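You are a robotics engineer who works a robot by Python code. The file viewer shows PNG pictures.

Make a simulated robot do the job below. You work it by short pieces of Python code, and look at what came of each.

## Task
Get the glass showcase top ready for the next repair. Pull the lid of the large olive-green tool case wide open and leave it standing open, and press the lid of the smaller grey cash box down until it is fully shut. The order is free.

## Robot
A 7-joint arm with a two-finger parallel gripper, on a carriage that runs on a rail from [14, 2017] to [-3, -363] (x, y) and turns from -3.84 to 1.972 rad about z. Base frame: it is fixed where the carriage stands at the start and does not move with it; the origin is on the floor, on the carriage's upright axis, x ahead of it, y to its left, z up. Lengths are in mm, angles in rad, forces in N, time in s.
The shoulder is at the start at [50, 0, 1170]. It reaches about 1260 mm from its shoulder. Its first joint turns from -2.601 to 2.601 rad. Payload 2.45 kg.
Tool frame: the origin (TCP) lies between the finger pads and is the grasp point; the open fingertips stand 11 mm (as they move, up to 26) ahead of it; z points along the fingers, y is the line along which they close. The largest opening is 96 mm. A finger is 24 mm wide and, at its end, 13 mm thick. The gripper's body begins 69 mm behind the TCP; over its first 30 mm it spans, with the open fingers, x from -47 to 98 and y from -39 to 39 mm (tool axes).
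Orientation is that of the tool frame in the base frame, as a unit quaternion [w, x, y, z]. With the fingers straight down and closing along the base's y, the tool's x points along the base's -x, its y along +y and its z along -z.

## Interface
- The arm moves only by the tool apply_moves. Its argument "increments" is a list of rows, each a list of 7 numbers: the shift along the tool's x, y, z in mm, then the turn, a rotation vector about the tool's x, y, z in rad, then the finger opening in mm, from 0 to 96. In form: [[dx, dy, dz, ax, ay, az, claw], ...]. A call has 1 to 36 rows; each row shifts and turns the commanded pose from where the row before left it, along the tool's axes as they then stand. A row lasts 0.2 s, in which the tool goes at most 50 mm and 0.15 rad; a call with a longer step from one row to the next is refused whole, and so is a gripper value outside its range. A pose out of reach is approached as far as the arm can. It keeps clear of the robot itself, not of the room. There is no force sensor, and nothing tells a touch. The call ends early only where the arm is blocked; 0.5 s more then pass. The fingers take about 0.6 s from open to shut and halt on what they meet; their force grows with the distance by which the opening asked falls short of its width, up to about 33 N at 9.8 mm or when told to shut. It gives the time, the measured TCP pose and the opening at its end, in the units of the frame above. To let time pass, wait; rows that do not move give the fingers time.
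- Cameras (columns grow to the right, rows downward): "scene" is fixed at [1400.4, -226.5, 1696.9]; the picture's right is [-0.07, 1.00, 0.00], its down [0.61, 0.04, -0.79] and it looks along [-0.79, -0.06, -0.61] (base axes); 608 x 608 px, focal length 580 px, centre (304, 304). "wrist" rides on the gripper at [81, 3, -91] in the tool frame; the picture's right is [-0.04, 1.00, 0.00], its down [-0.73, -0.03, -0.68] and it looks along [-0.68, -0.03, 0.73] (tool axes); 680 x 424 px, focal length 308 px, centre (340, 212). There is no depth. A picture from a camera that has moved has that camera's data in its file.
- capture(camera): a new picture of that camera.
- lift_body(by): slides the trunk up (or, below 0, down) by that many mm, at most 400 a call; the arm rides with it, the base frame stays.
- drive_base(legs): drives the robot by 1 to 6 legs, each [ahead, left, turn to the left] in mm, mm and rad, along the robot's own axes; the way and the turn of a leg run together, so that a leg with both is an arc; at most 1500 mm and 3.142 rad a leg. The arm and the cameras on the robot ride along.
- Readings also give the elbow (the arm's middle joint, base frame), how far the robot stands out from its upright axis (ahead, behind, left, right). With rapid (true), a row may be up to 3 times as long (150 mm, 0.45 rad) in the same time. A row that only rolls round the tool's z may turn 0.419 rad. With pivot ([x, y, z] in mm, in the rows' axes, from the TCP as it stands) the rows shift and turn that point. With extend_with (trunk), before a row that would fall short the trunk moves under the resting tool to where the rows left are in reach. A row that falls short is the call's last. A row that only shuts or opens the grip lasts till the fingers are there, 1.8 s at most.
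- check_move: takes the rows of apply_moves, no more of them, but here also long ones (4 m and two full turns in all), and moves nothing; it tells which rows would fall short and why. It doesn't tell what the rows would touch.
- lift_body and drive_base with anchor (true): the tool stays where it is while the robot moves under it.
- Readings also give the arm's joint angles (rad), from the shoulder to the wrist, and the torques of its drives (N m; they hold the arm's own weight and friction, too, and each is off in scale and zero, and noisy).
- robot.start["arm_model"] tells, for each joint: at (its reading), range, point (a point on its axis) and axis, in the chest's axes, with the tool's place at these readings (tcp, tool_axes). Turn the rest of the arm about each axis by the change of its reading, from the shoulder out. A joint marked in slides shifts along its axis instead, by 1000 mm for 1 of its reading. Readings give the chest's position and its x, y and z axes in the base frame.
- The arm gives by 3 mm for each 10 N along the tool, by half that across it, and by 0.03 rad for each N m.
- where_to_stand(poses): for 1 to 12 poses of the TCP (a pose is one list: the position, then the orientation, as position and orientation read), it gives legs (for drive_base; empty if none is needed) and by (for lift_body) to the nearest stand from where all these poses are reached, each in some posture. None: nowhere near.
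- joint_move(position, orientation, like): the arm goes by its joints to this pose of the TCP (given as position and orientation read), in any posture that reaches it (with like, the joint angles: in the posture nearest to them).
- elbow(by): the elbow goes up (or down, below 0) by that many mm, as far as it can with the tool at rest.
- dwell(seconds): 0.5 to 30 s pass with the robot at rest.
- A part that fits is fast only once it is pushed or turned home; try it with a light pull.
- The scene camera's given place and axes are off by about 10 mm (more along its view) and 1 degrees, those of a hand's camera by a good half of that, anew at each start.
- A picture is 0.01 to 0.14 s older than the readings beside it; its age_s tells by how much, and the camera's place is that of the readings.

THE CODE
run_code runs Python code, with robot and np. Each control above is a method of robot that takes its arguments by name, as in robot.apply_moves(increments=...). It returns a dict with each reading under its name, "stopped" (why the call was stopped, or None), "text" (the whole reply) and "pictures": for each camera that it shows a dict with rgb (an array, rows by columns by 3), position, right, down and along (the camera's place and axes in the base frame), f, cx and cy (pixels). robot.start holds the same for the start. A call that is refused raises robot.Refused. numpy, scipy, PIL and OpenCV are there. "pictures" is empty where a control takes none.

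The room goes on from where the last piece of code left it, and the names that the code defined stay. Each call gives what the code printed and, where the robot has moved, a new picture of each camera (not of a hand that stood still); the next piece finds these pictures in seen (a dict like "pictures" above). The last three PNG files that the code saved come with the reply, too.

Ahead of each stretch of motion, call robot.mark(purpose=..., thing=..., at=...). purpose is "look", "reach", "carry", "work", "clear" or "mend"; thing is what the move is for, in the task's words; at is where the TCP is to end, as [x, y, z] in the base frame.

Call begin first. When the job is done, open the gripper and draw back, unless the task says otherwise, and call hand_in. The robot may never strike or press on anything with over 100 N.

Request:
begin()

```text
The code runs in /workdir/runs/start0.
time: 0.0
position: [637.8, -654.5, 1292.2]
orientation: [0.0, 0.0, 1.0, -0.002]
finger_gap: 95.8
joint angles: [0.84, 1.939, 0.241, 0.241, -0.002, -1.939, -0.84]
joint torques: [0.48, 30.69, 15.04, 11.34, -0.05, 0.06, -0.48]
elbow: [576.3, -585.8, 1475.9]
trunk travel left (down, up): [-675.0, 35.0]
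robot x, y, heading: [1.6, 0.3, 0.002]
stands out: [690.0, 267.0, 2227.0, 724.0]
chest position: [0.0, -0.0, 1170.0]
chest axes: [[1.0, 0.0, 0.0], [0.0, 1.0, 0.0], [0.0, 0.0, 1.0]]
at 0 s; pictures: scene, wrist
```

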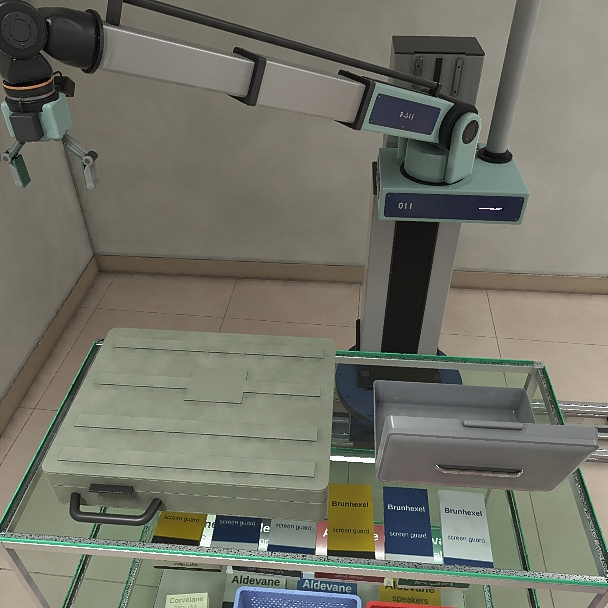

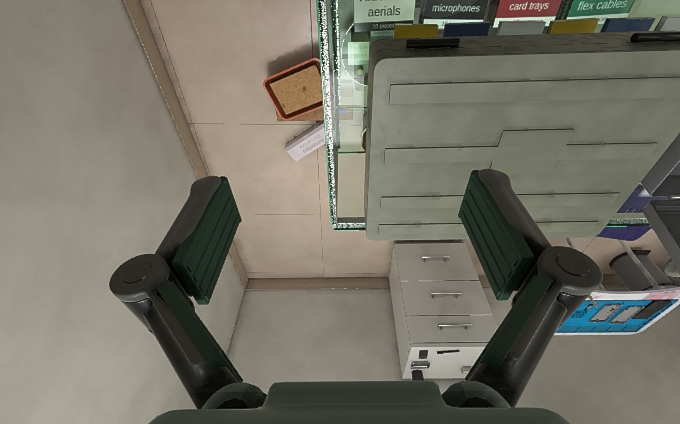

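```python
from PIL import Image
import json
s=robot.start
print(s.keys())
for k,v in s.items():
    if k!='pictures': print(k, v)
for n,p in s['pictures'].items():
    print(n,{k:v for k,v in p.items() if k!='rgb'})
sc=s['pictures']['scene']['rgb']; wr=s['pictures']['wrist']['rgb']
Image.fromarray(sc).crop((0,300,360,580)).resize((1440,1120),Image.LANCZOS).save('a.png')
Image.fromarray(sc).crop((340,330,608,530)).resize((1340,1000),Image.LANCZOS).save('b.png')
Image.fromarray(wr).crop((300,0,680,280)).resize((1520,1120),Image.LANCZOS).save('c.png')
```

```text
dict_keys(['stopped', 'text', 'time', 'position', 'orientation', 'finger_gap', 'joint angles', 'joint torques', 'elbow', 'trunk travel left (down, up)', 'robot x, y, heading', 'stands out', 'chest position', 'chest axes', 'pictures', 'arm_model'])
stopped None
text time: 0.0
position: [637.8, -654.5, 1292.2]
orientation: [0.0, 0.0, 1.0, -0.002]
finger_gap: 95.8
joint angles: [0.84, 1.939, 0.241, 0.241, -0.002, -1.939, -0.84]
joint torques: [0.48, 30.69, 15.04, 11.34, -0.05, 0.06, -0.48]
elbow: [576.3, -585.8, 1475.9]
trunk travel left (down, up): [-675.0, 35.0]
robot x, y, heading: [1.6, 0.3, 0.002]
stands out: [690.0, 267.0, 2227.0, 724.0]
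chest position: [0.0, -0.0, 1170.0]
chest axes: [[1.0, 0.0, 0.0], [0.0, 1.0, 0.0], [0.0, 0.0, 1.0]]
time 0.0
position [637.8, -654.5, 1292.2]
orientation [0.0, 0.0, 1.0, -0.002]
finger_gap 95.8
joint angles [0.84, 1.939, 0.241, 0.241, -0.002, -1.939, -0.84]
joint torques [0.48, 30.69, 15.04, 11.34, -0.05, 0.06, -0.48]
elbow [576.3, -585.8, 1475.9]
trunk travel left (down, up) [-675.0, 35.0]
robot x, y, heading [1.6, 0.3, 0.002]
stands out [690.0, 267.0, 2227.0, 724.0]
chest position [0.0, -0.0, 1170.0]
chest axes [[1.0, 0.0, 0.0], [0.0, 1.0, 0.0], [0.0, 0.0, 1.0]]
arm_model {'at': [0.83933, 1.93976, 0.24138, 0.24138, -0.00122, -1.93889, -0.83933], 'range': [[-2.56563, 2.56563], [0.66323, 2.40855], [0.0, 0.29671], [0.0, 0.29671], [-2.86234, 2.86234], [-2.00713, 2.00713], [-3.00197, 3.00197]], 'point': [[50.0, 0.0, -130.0], [50.0, 0.0, 0.0], [412.2, -403.5, 209.6], [575.0, -584.9, 303.9], [575.0, -584.9, 303.9], [637.3, -654.3, 339.9], [637.2, -654.4, 274.9]], 'axis': [[0.0, 0.0, -1.0], [-0.7442, -0.6679, 0.0], [0.623, -0.6941, 0.3606], [0.623, -0.6941, 0.3606], [0.623, -0.6941, 0.3606], [-0.7445, -0.6676, 0.0012], [-0.0003, -0.0015, -1.0]], 'slides': [False, False, True, True, False, False, False], 'tcp': [637.2, -654.6, 123.3], 'tool_axes': [[-1.0, 0.0005, 0.0003], [0.0005, 1.0, -0.0015], [-0.0003, -0.0015, -1.0]]}
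scene {'position': array([1400.4, -226.5, 1696.9]), 'right': array([-0.0711,  0.9975,  0.    ]), 'down': array([ 0.6068,  0.0433, -0.7937]), 'along': array([-0.7917, -0.0564, -0.6084]), 'f': 580.0, 'cx': 304.0, 'cy': 304.0, 'age_s': 0.016}
wrist {'position': array([ 554.7, -652.4, 1384.8]), 'right': array([ 0.0407,  0.9992, -0.0012]), 'down': array([ 0.7338, -0.029 ,  0.6788]), 'along': array([ 0.6782, -0.0284, -0.7343]), 'f': 307.6, 'cx': 340.0, 'cy': 212.0, 'age_s': 0.028}
at 0 s; pictures: a.png, b.png, c.png
```

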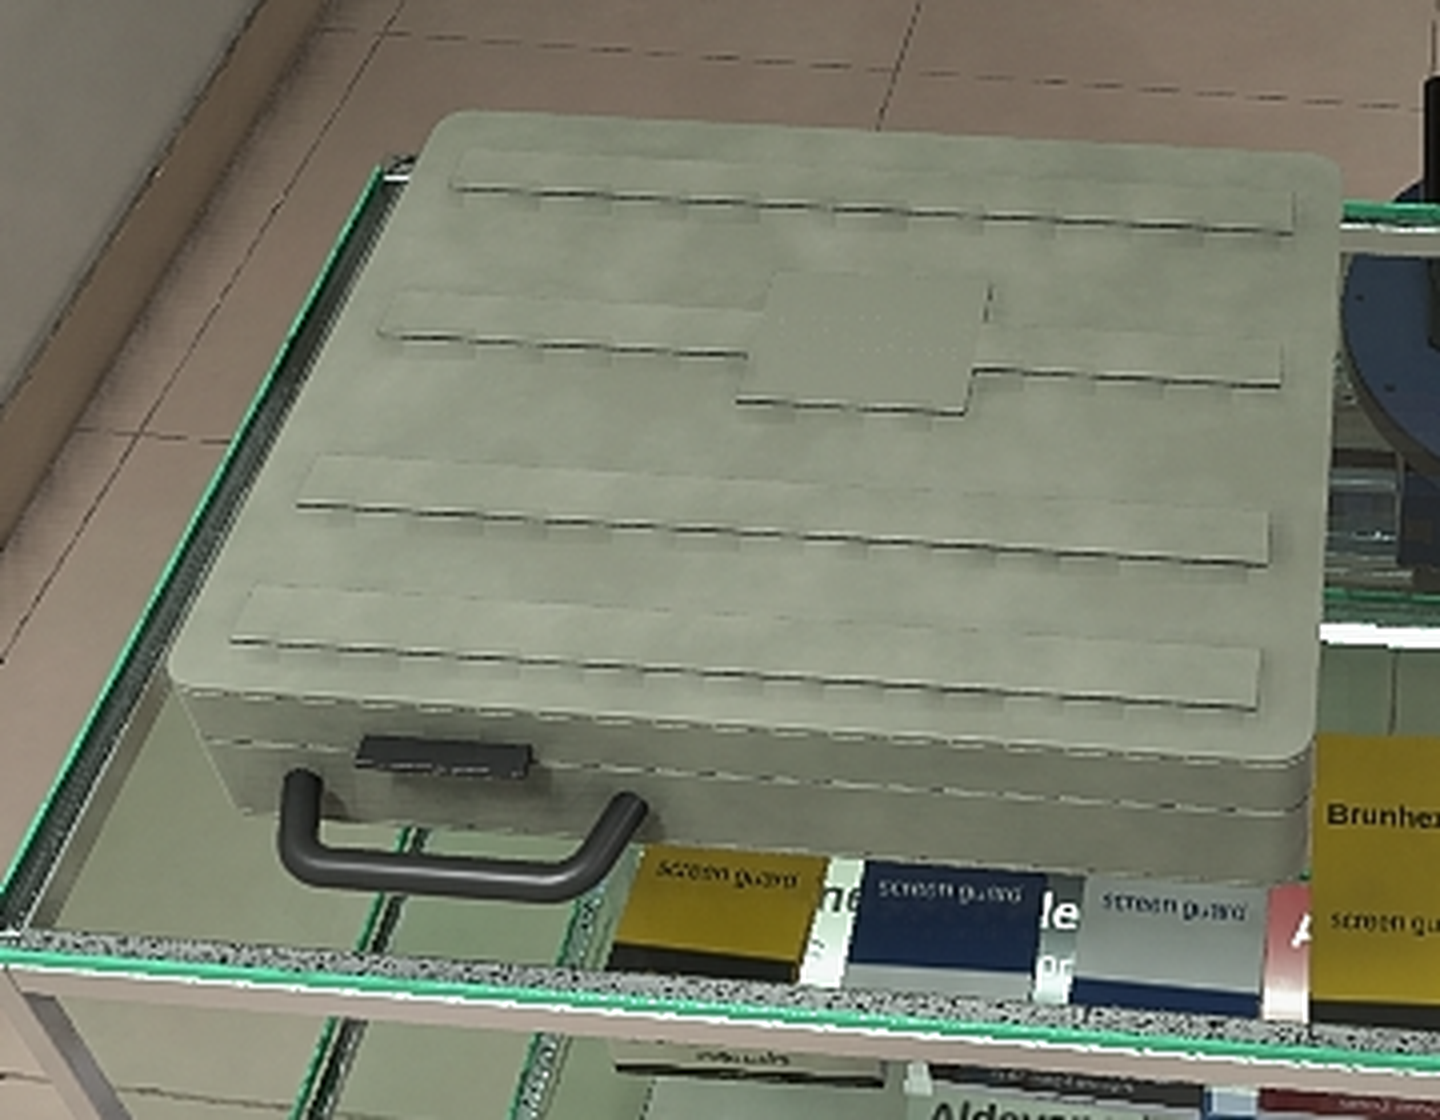

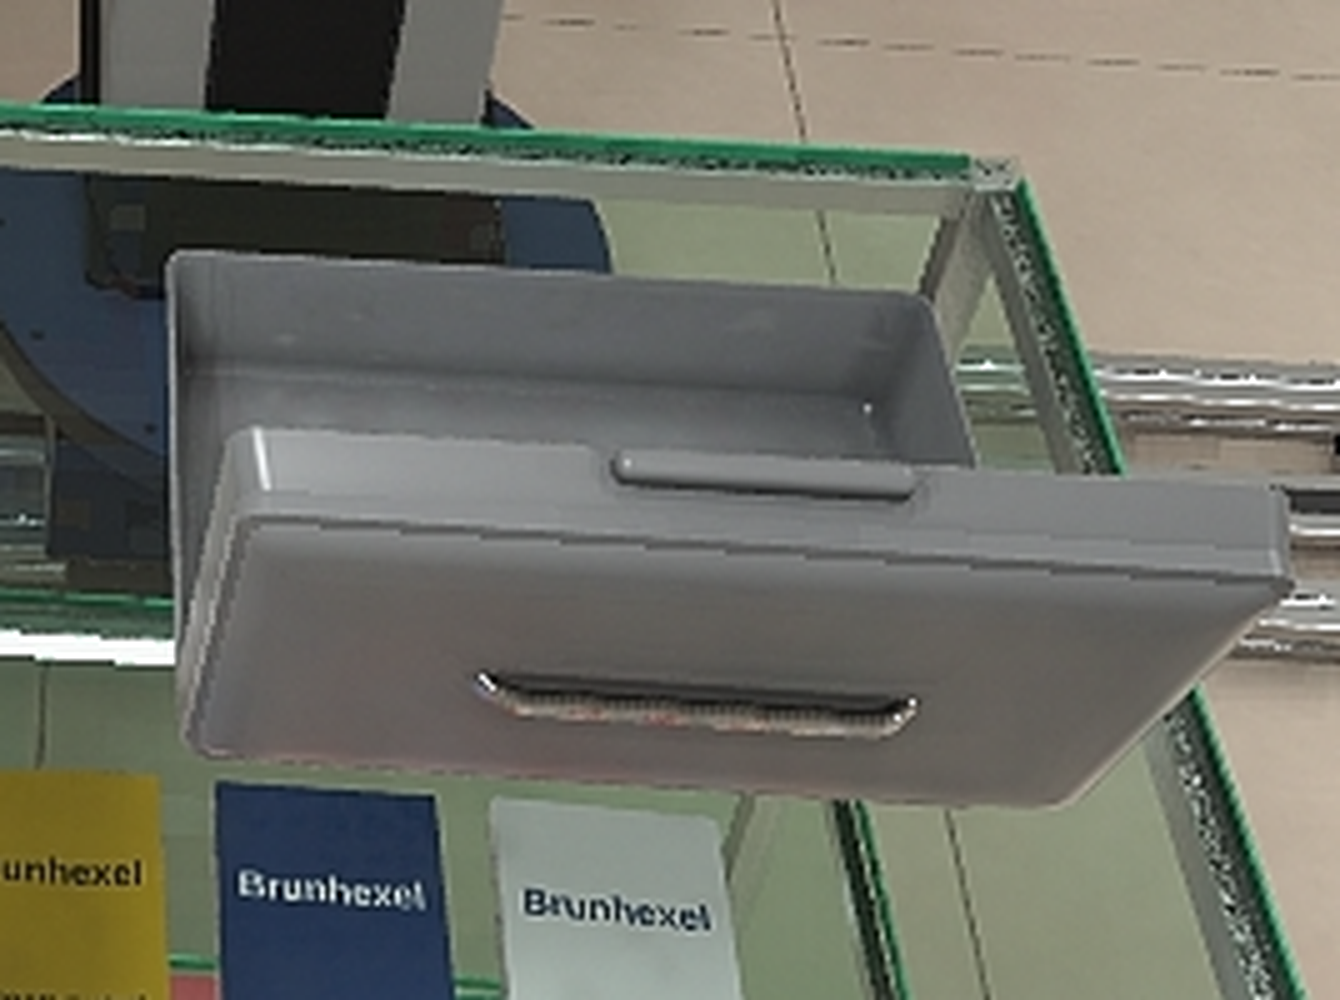

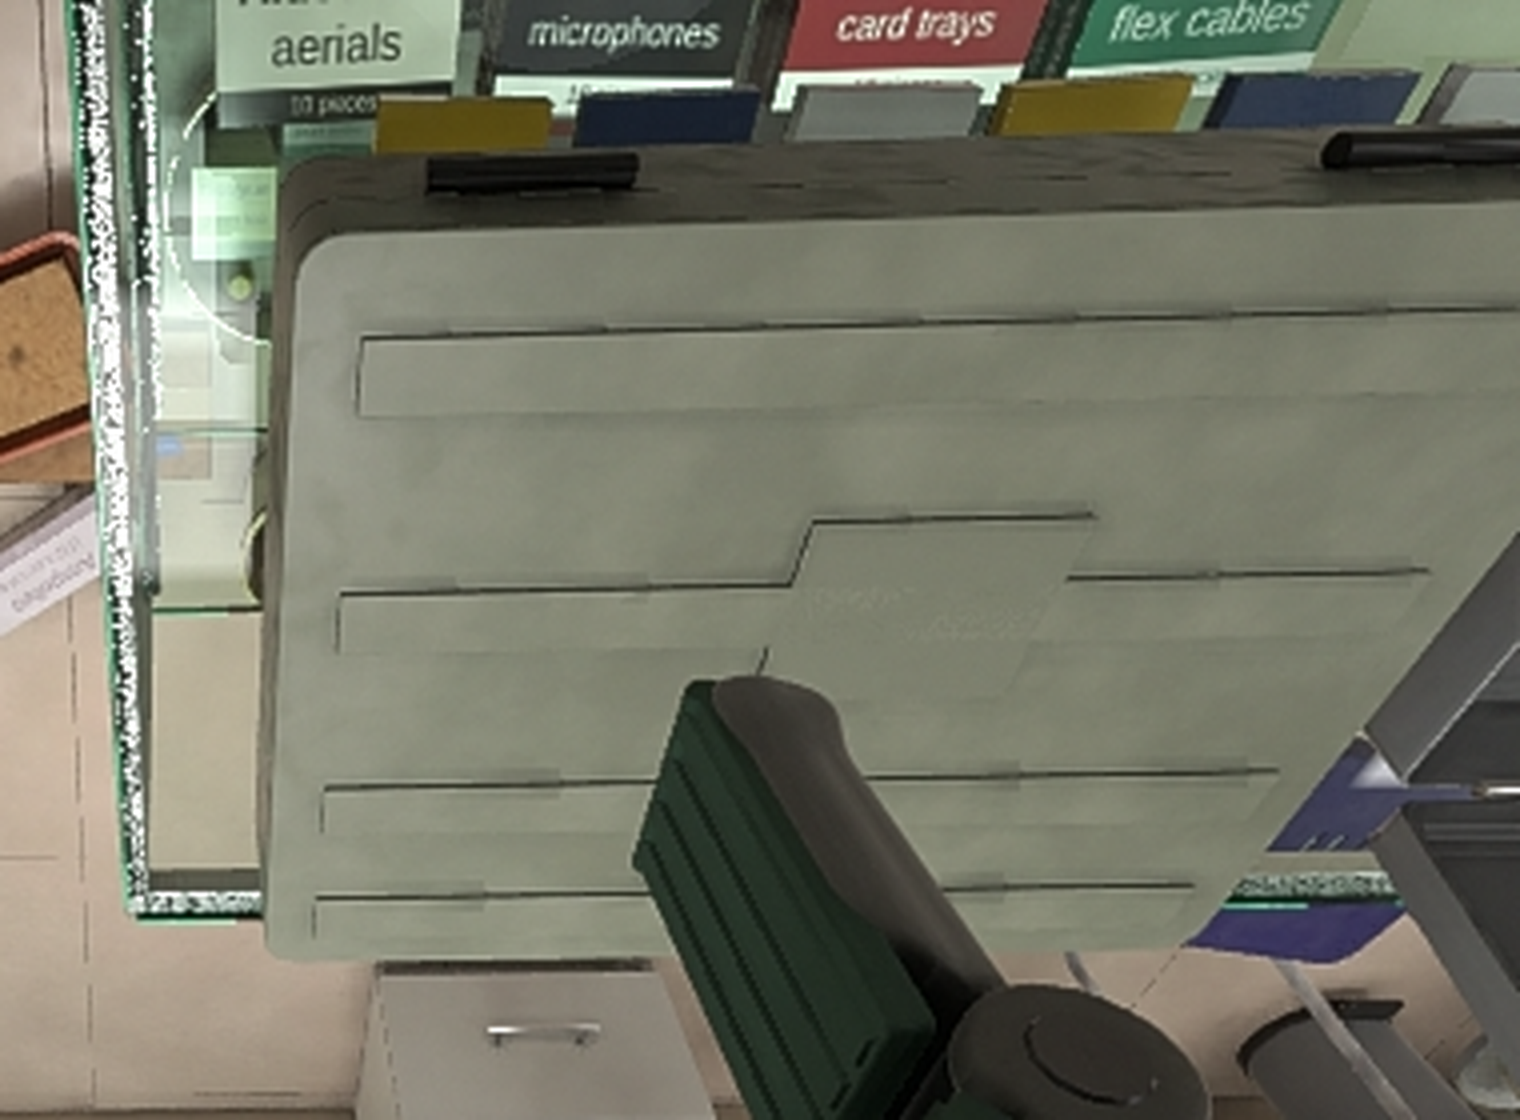

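```python
S0=s['pictures']['scene']; W0=s['pictures']['wrist']
def ray(c,u,v):
    d=np.array(c['along'])+np.array(c['right'])*(u-c['cx'])/c['f']+np.array(c['down'])*(v-c['cy'])/c['f']
    return np.array(c['position'],float), d/np.linalg.norm(d)
def tri(*obs):
    A=np.zeros((3,3));b=np.zeros(3);rs=[]
    for c,u,v in obs:
        o,d=ray(c,u,v);M=np.eye(3)-np.outer(d,d);A+=M;b+=M@o;rs.append((o,M))
    p=np.linalg.solve(A,b)
    return p,[round(float(np.linalg.norm(M@(p-o))),1) for o,M in rs]
def proj(c,p):
    d=np.array(p,float)-c['position'];z=d@c['along']
    return np.array([c['cx']+c['f']*(d@c['right'])/z,c['cy']+c['f']*(d@c['down'])/z])
def onp(c,u,v,ax,val):
    o,d=ray(c,u,v);return o+d*(val-o[ax])/d[ax]
np.set_printoptions(precision=1,suppress=True)
A=lambda x,y:(x/4,300+y/4)
B=lambda x,y:(340+x/5,330+y/5)
C=lambda x,y:(300+x/4,y/4)
pairs={'r1fl':((450,188),(358,416)),'r2fl':((378,336),(338,653)),'r3fl':((297,505),(322,833)),'r4fl':((230,639),(314,938)),
'plbr':((992,284),(1097,515)),'plbl':((775,270),(813,521)),'r2br':((1283,338),(1428,570)),'r3br':((1270,512),(1278,771)),'r4br':((1260,648),(1193,885)),
'glasscorner':((-20,950),(130,918))}
for k,(a,c) in pairs.items(): print(k,*tri((S0,*A(*a)),(W0,*C(*c))))
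Image.fromarray(sc).crop((30,450,190,550)).resize((1440,900),Image.BICUBIC).save('a.png')
Image.fromarray(wr).crop((560,100,680,280)).resize((840,1260),Image.BICUBIC).save('b.png')
Image.fromarray(sc).resize((1216,1216),Image.BICUBIC).save('c.png')
```

```text
r1fl [ 700.3 -600.4 1049.9] [3.2, 3.2]
r2fl [ 782.1 -601.6 1045.7] [2.5, 2.5]
r3fl [ 864.4 -602.5 1042.2] [2.5, 2.5]
r4fl [ 923.1 -603.  1041.2] [2.3, 2.3]
plbr [ 741.3 -369.8 1044.6] [7.9, 7.9]
plbl [ 738.9 -457.5 1046.2] [6.7, 6.7]
r2br [ 765.3 -253.1 1043.7] [10.0, 10.0]
r3br [ 848.8 -253.  1041.5] [8.5, 8.5]
r4br [ 907.1 -253.1 1040.7] [8.0, 8.0]
glasscorner [ 994.6 -683.6  957.5] [2.4, 2.4]
at 0 s; pictures: a.png, b.png, c.png
```

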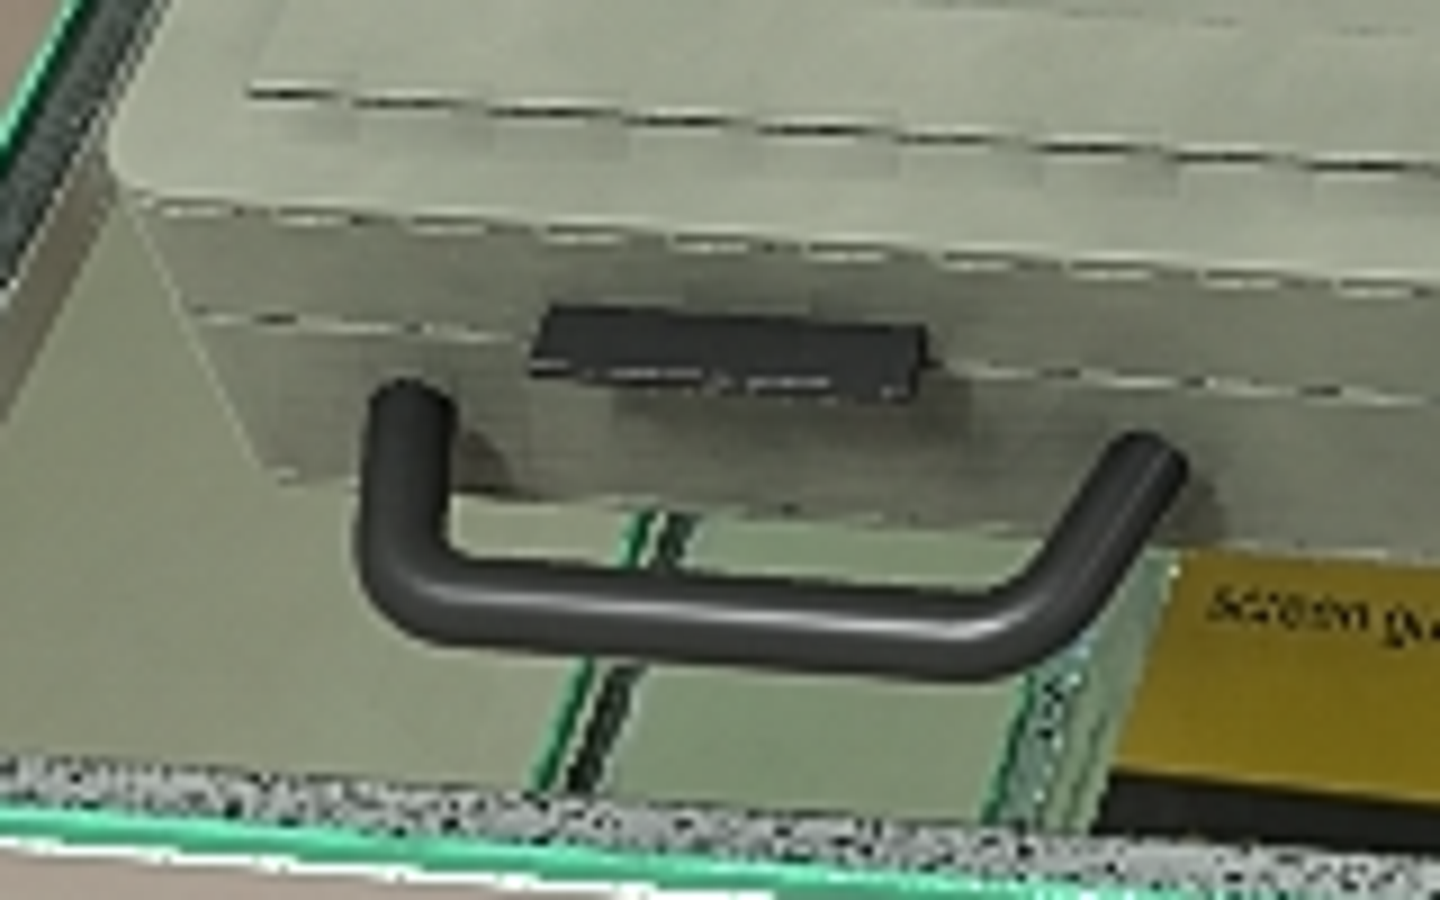

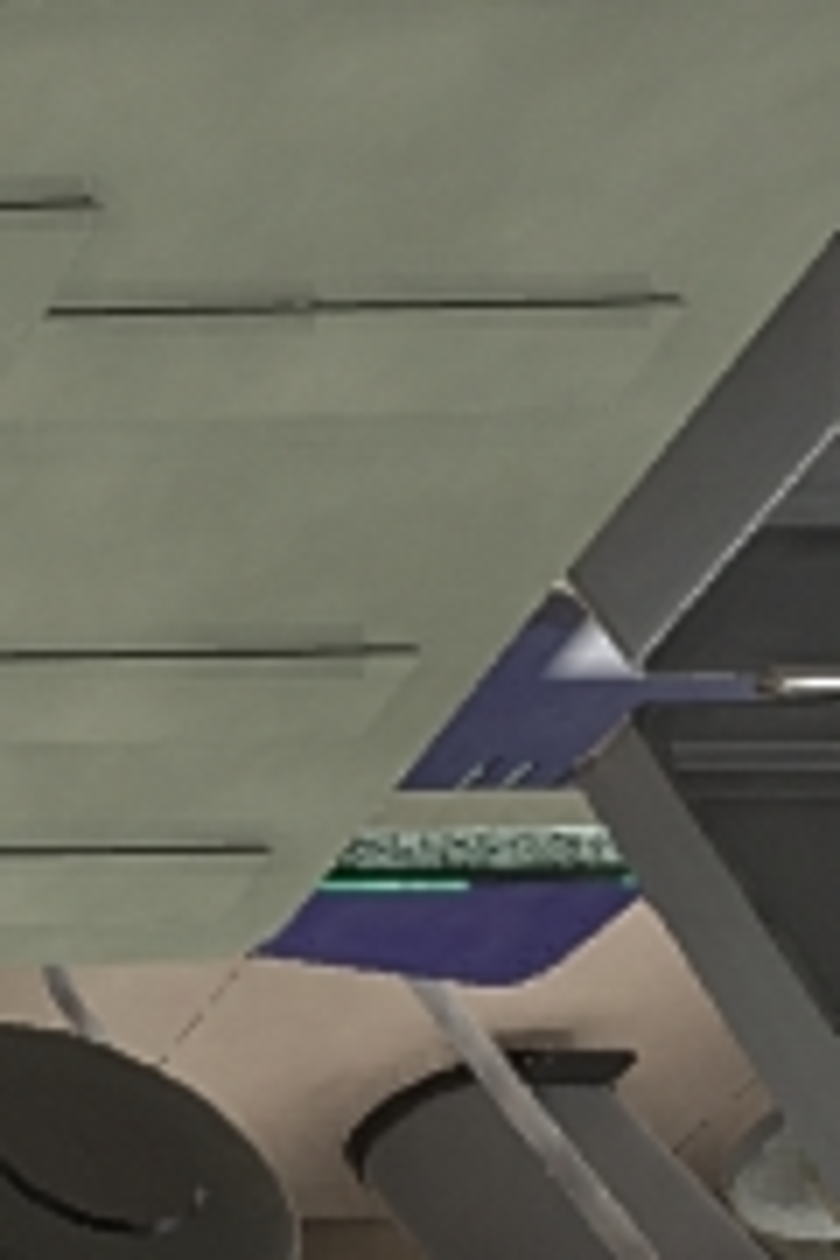

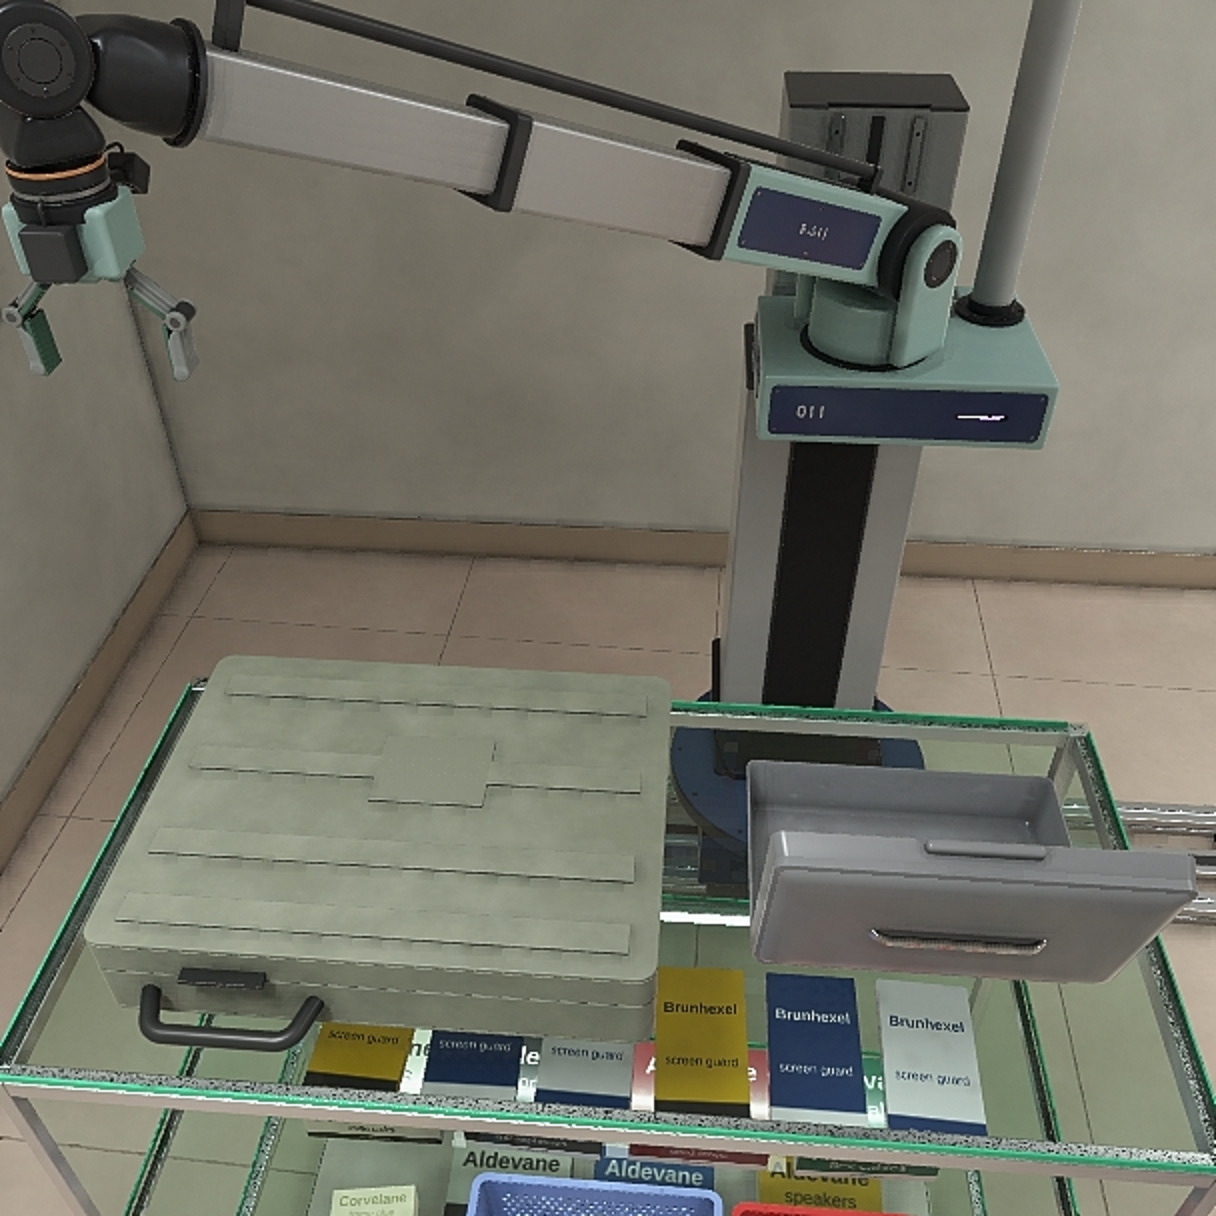

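```python
for z in (1040,):
    for k,a in {'fl':(185,688),'fr':(1290,758),'bl':(455,111),'br':(1320,155),'left':(300,400),'right':(1328,450)}.items(): print(k,onp(S0,*A(*a),2,z))
    for k,a in {'bl':(335,233),'br':(1510,200),'fl':(290,960),'fr':(1170,950),'left':(283,600),'right':(1400,690)}.items(): print('w',k,onp(W0,*C(*a),2,z))
A9=lambda x,y:(30+x/9,450+y/9)
xf=onp(S0,*A9(700,250),2,1040)[0];print('xf',xf)
for k,a in {'seam':(1100,378),'seamL':(300,323),'bottom':(900,520),'tab_bl':(552,305),'tab_br':(925,326),'tab_root_low':(938,362),'handle_l':(412,405),'handle_r':(1148,458)}.items(): print(k,onp(S0,*A9(*a),0,xf))
zt=onp(S0,*A9(552,305),0,xf)[2]
for k,a in {'tab_fl':(532,360),'tab_fr':(915,385),'tab_fl2':(528,378),'tab_fr2':(912,403)}.items(): print(k,onp(S0,*A9(*a),2,zt))
zh=onp(S0,*A9(412,405),0,xf)[2]
print('handle', onp(S0,*A9(700,620),2,zh))
print(proj(S0,[637.8,-654.5-48,1292.2-11]),proj(S0,[637.8,-654.5+48,1292.2-11]))
print(proj(S0,[50,0,1170]), proj(S0,[637.3,-654.3,1509.9]))
Image.fromarray(sc).crop((0,0,160,220)).resize((960,1320),Image.BICUBIC).save('a.png')
Image.fromarray(wr).crop((80,140,620,424)).resize((1620,852),Image.BICUBIC).save('b.png')
Image.fromarray(wr).crop((355,10,475,100)).resize((1440,1080),Image.BICUBIC).save('c.png')
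```

```text
fl [ 942.5 -608.2 1040. ]
fr [ 943.4 -234.7 1040. ]
bl [ 638.3 -617.9 1040. ]
br [ 640.8 -235.6 1040. ]
left [ 811.5 -619.9 1040. ]
right [ 808.8 -226.6 1040. ]
w bl [ 656.6 -611.2 1040. ]
w br [ 660.8 -310.7 1040. ]
w fl [ 938.8 -614.2 1040. ]
w fr [ 946.9 -251.5 1040. ]
w left [ 766.2 -621.8 1040. ]
w right [ 816.6 -240.7 1040. ]
xf 945.6203611713026
seam [ 945.6 -465.9 1013.9]
seamL [ 945.6 -589.7 1015.2]
bottom [ 945.6 -504.4  972.7]
tab_bl [ 945.6 -548.4 1023.8]
tab_br [ 945.6 -490.9 1024.4]
tab_root_low [ 945.6 -490.6 1015.4]
handle_l [ 945.6 -577.   995.4]
handle_r [ 945.6 -461.6  993.8]
tab_fl [ 955.2 -547.9 1023.8]
tab_fr [ 955.4 -489.5 1023.8]
tab_fl2 [ 958.3 -547.4 1023.8]
tab_fr2 [ 958.4 -489.  1023.8]
handle [ 978.5 -520.2  995.4]
[ 27.9 203.3] [ 89.4 205.4]
[439.6 139.1] [12.9 43.6]
at 0 s; pictures: a.png, b.png, c.png
```

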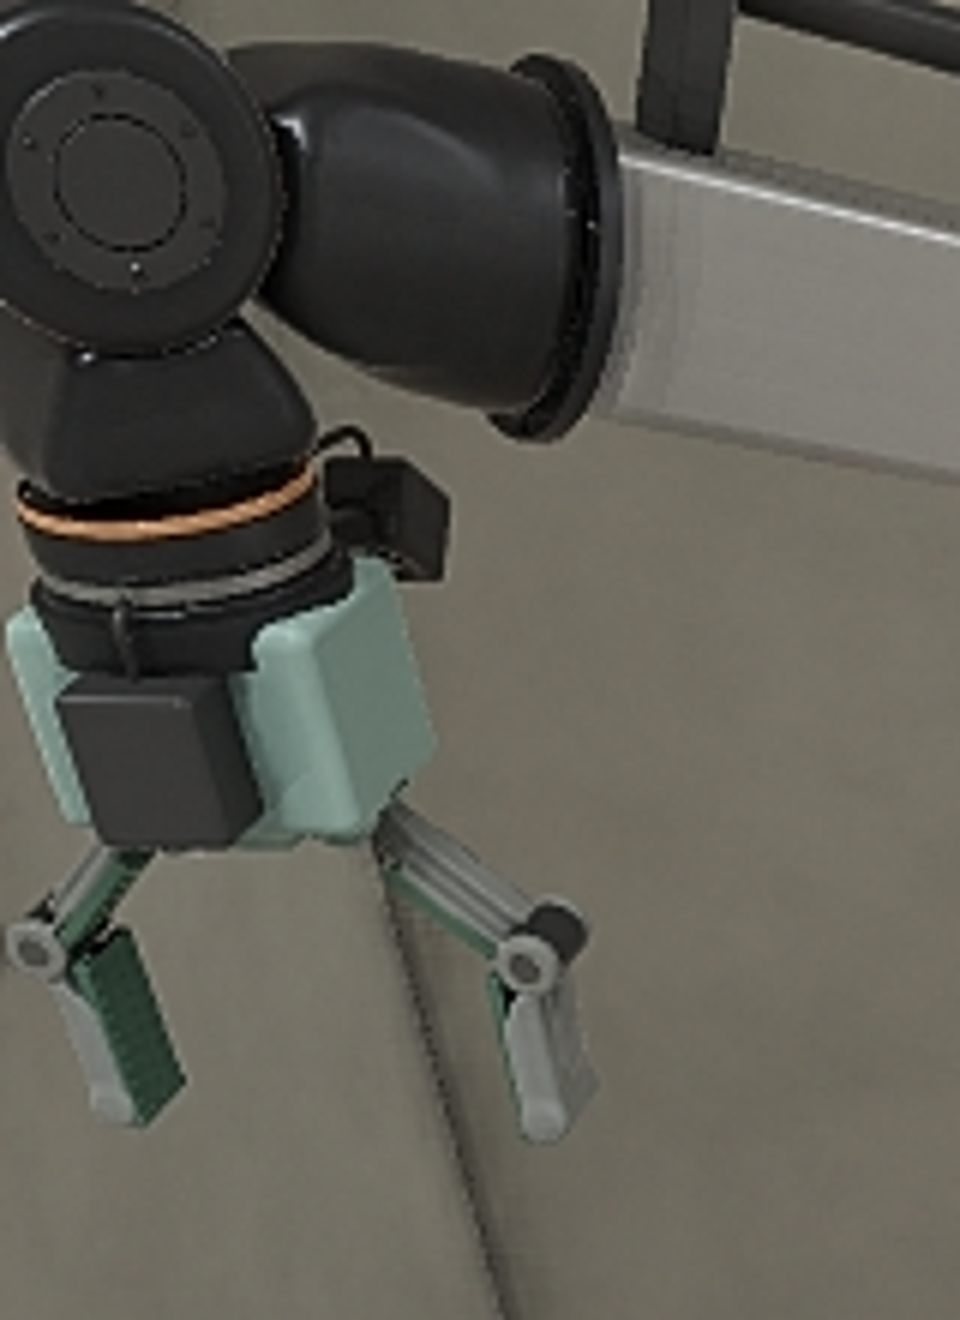

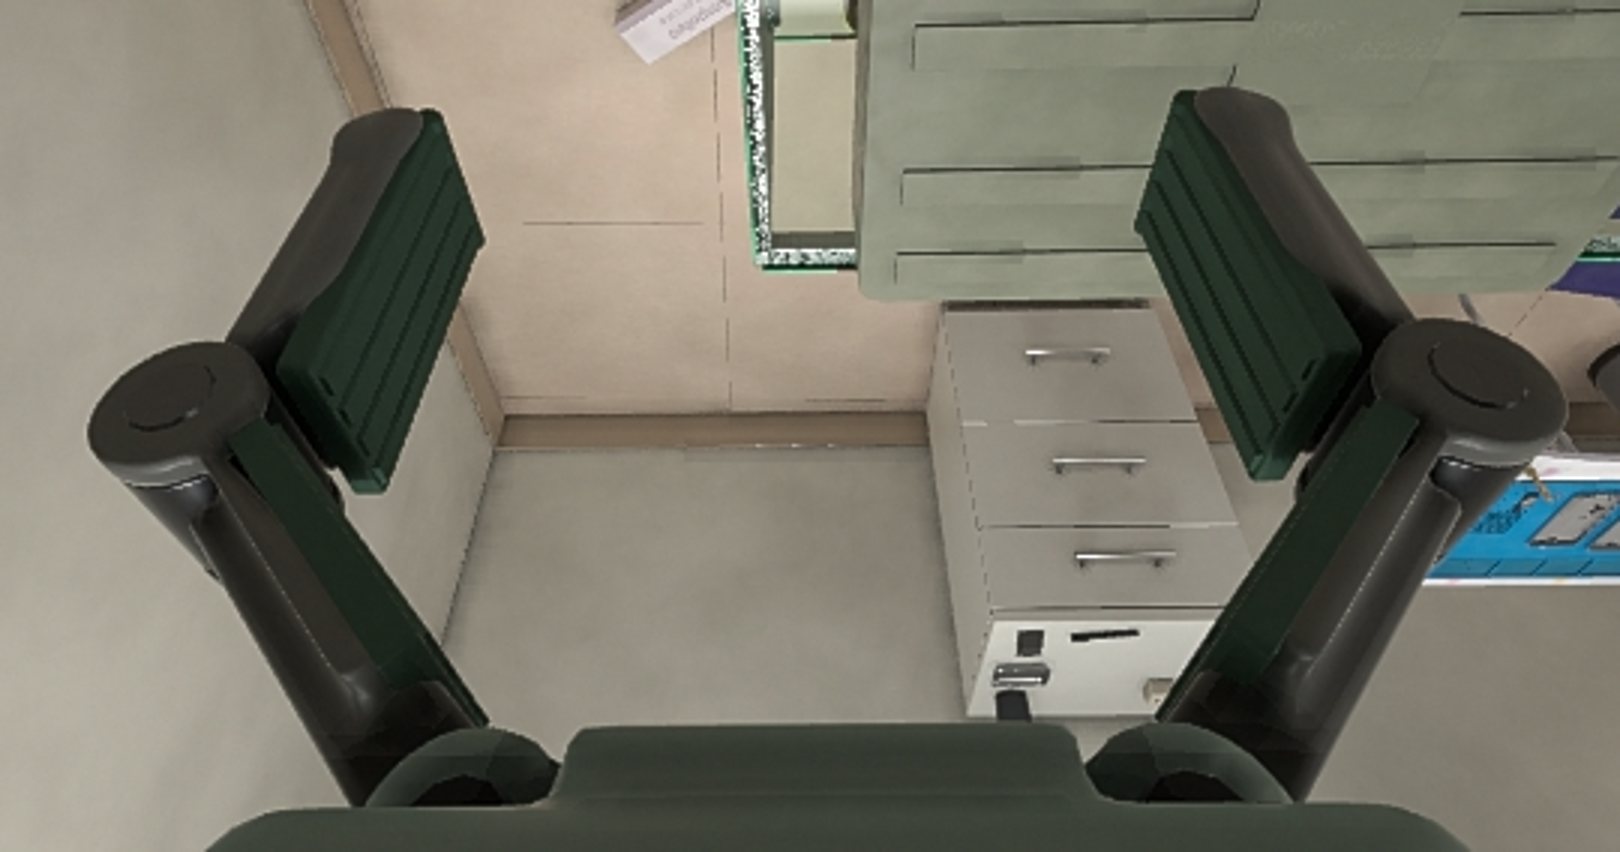

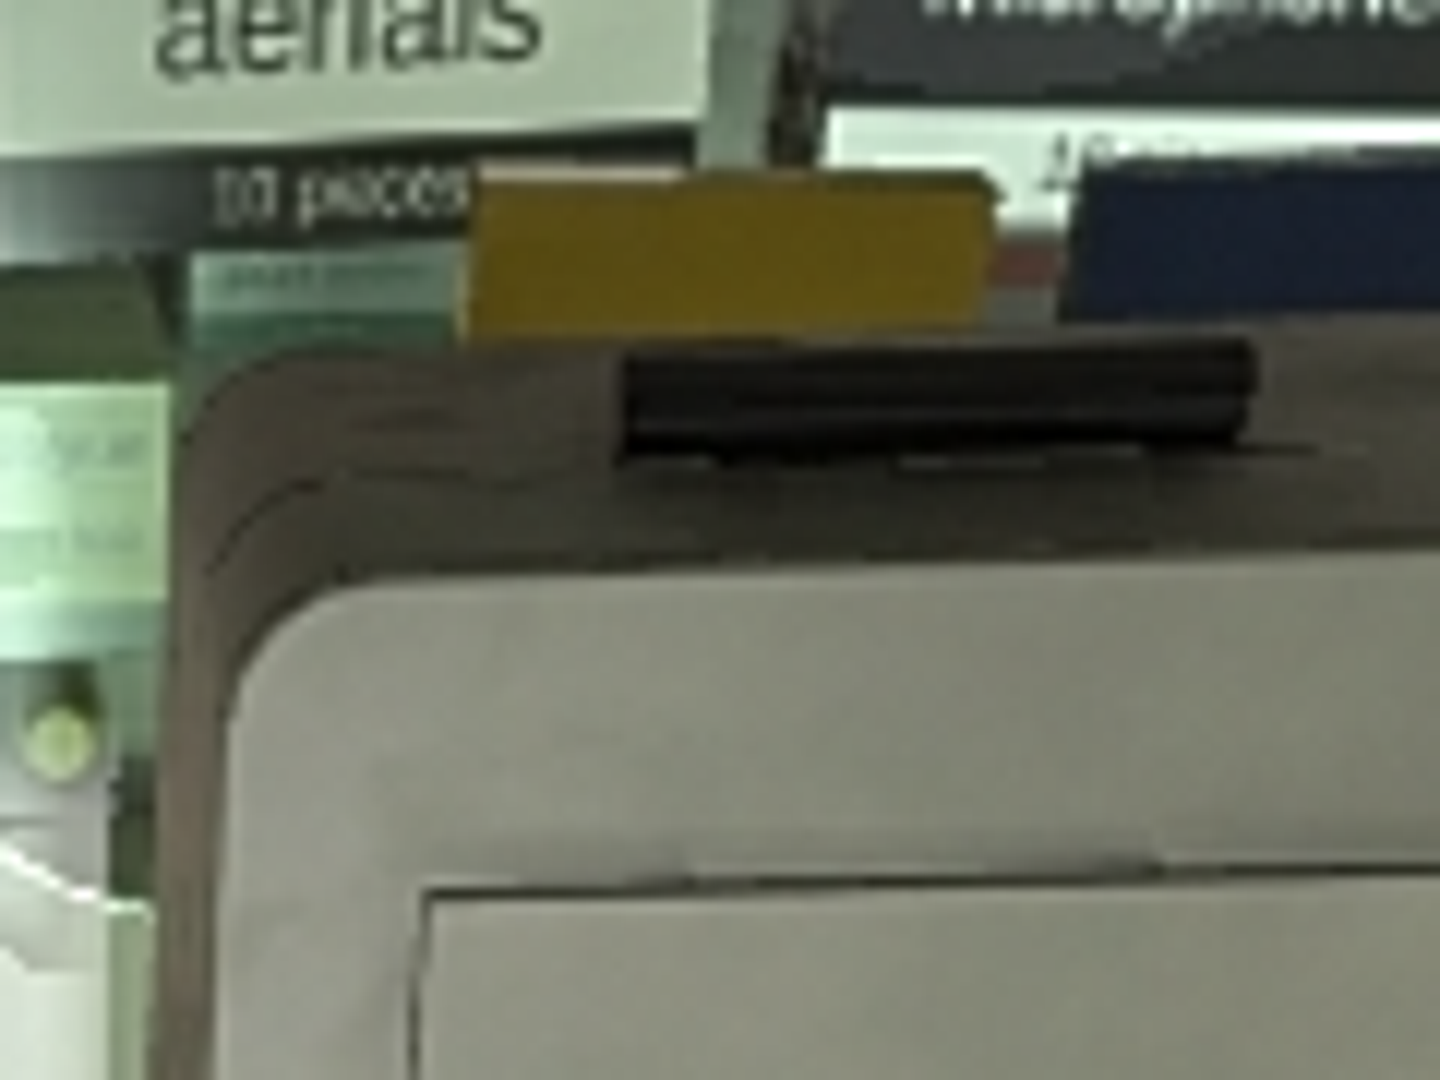

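```python
import cv2
from scipy.spatial.transform import Rotation as Rot
from scipy.optimize import least_squares
def camR(c): 
    M=np.array([c['right'],c['down'],c['along']],float).T
    u,_,vt=np.linalg.svd(M);return u@vt
def segs(c,minlen=25):
    g=cv2.cvtColor(c['rgb'],cv2.COLOR_RGB2GRAY)
    L=cv2.createLineSegmentDetector(0).detect(g)[0].reshape(-1,4)+0.5
    ln=np.hypot(L[:,0]-L[:,2],L[:,1]-L[:,3]);return L[ln>minlen],ln[ln>minlen]
def manh(c,name=None):
    L,ln=segs(c);R0=camR(c)
    def nrm(u,v): return np.stack([(u-c['cx'])/c['f'],(v-c['cy'])/c['f'],np.ones_like(u)],1)
    n=np.cross(nrm(L[:,0],L[:,1]),nrm(L[:,2],L[:,3]));n/=np.linalg.norm(n,axis=1)[:,None]
    w=np.zeros(3)
    for thr in (0.05,0.03,0.015,0.008,0.008):
        N=n@(Rot.from_rotvec(w).as_matrix()@R0).T
        ax=np.abs(N).argmin(1);ok=np.abs(N).min(1)<thr
        f=lambda w:((n@(Rot.from_rotvec(w).as_matrix()@R0).T)[np.arange(len(n)),ax]*ln)[ok]
        r=least_squares(f,w,loss='cauchy',f_scale=0.2);w=r.x
    print(ok.sum(),len(ok),[int((ax[ok]==i).sum()) for i in range(3)],'deg',np.round(np.degrees(w),2).tolist(),np.median(np.abs(r.fun)))
    if name:
        im=cv2.resize(c['rgb'],None,fx=2,fy=2)
        for l,a,o in zip(L,ax,ok):
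            cv2.line(im,(int(l[0]*2),int(l[1]*2)),(int(l[2]*2),int(l[3]*2)),[(255,0,0),(0,255,0),(0,0,255)][a] if o else (255,255,0),1)
        Image.fromarray(im).save(name)
    return w
wS=manh(S0,'a.png');wW=manh(W0,'b.png')
```

```text
116 241 [21, 81, 14] deg [-0.0, -1.88, 0.43] 0.11635010715377017
56 165 [21, 32, 3] deg [-0.09, 0.16, 0.79] 0.15695455160614372
at 0 s; pictures: a.png, b.png
```

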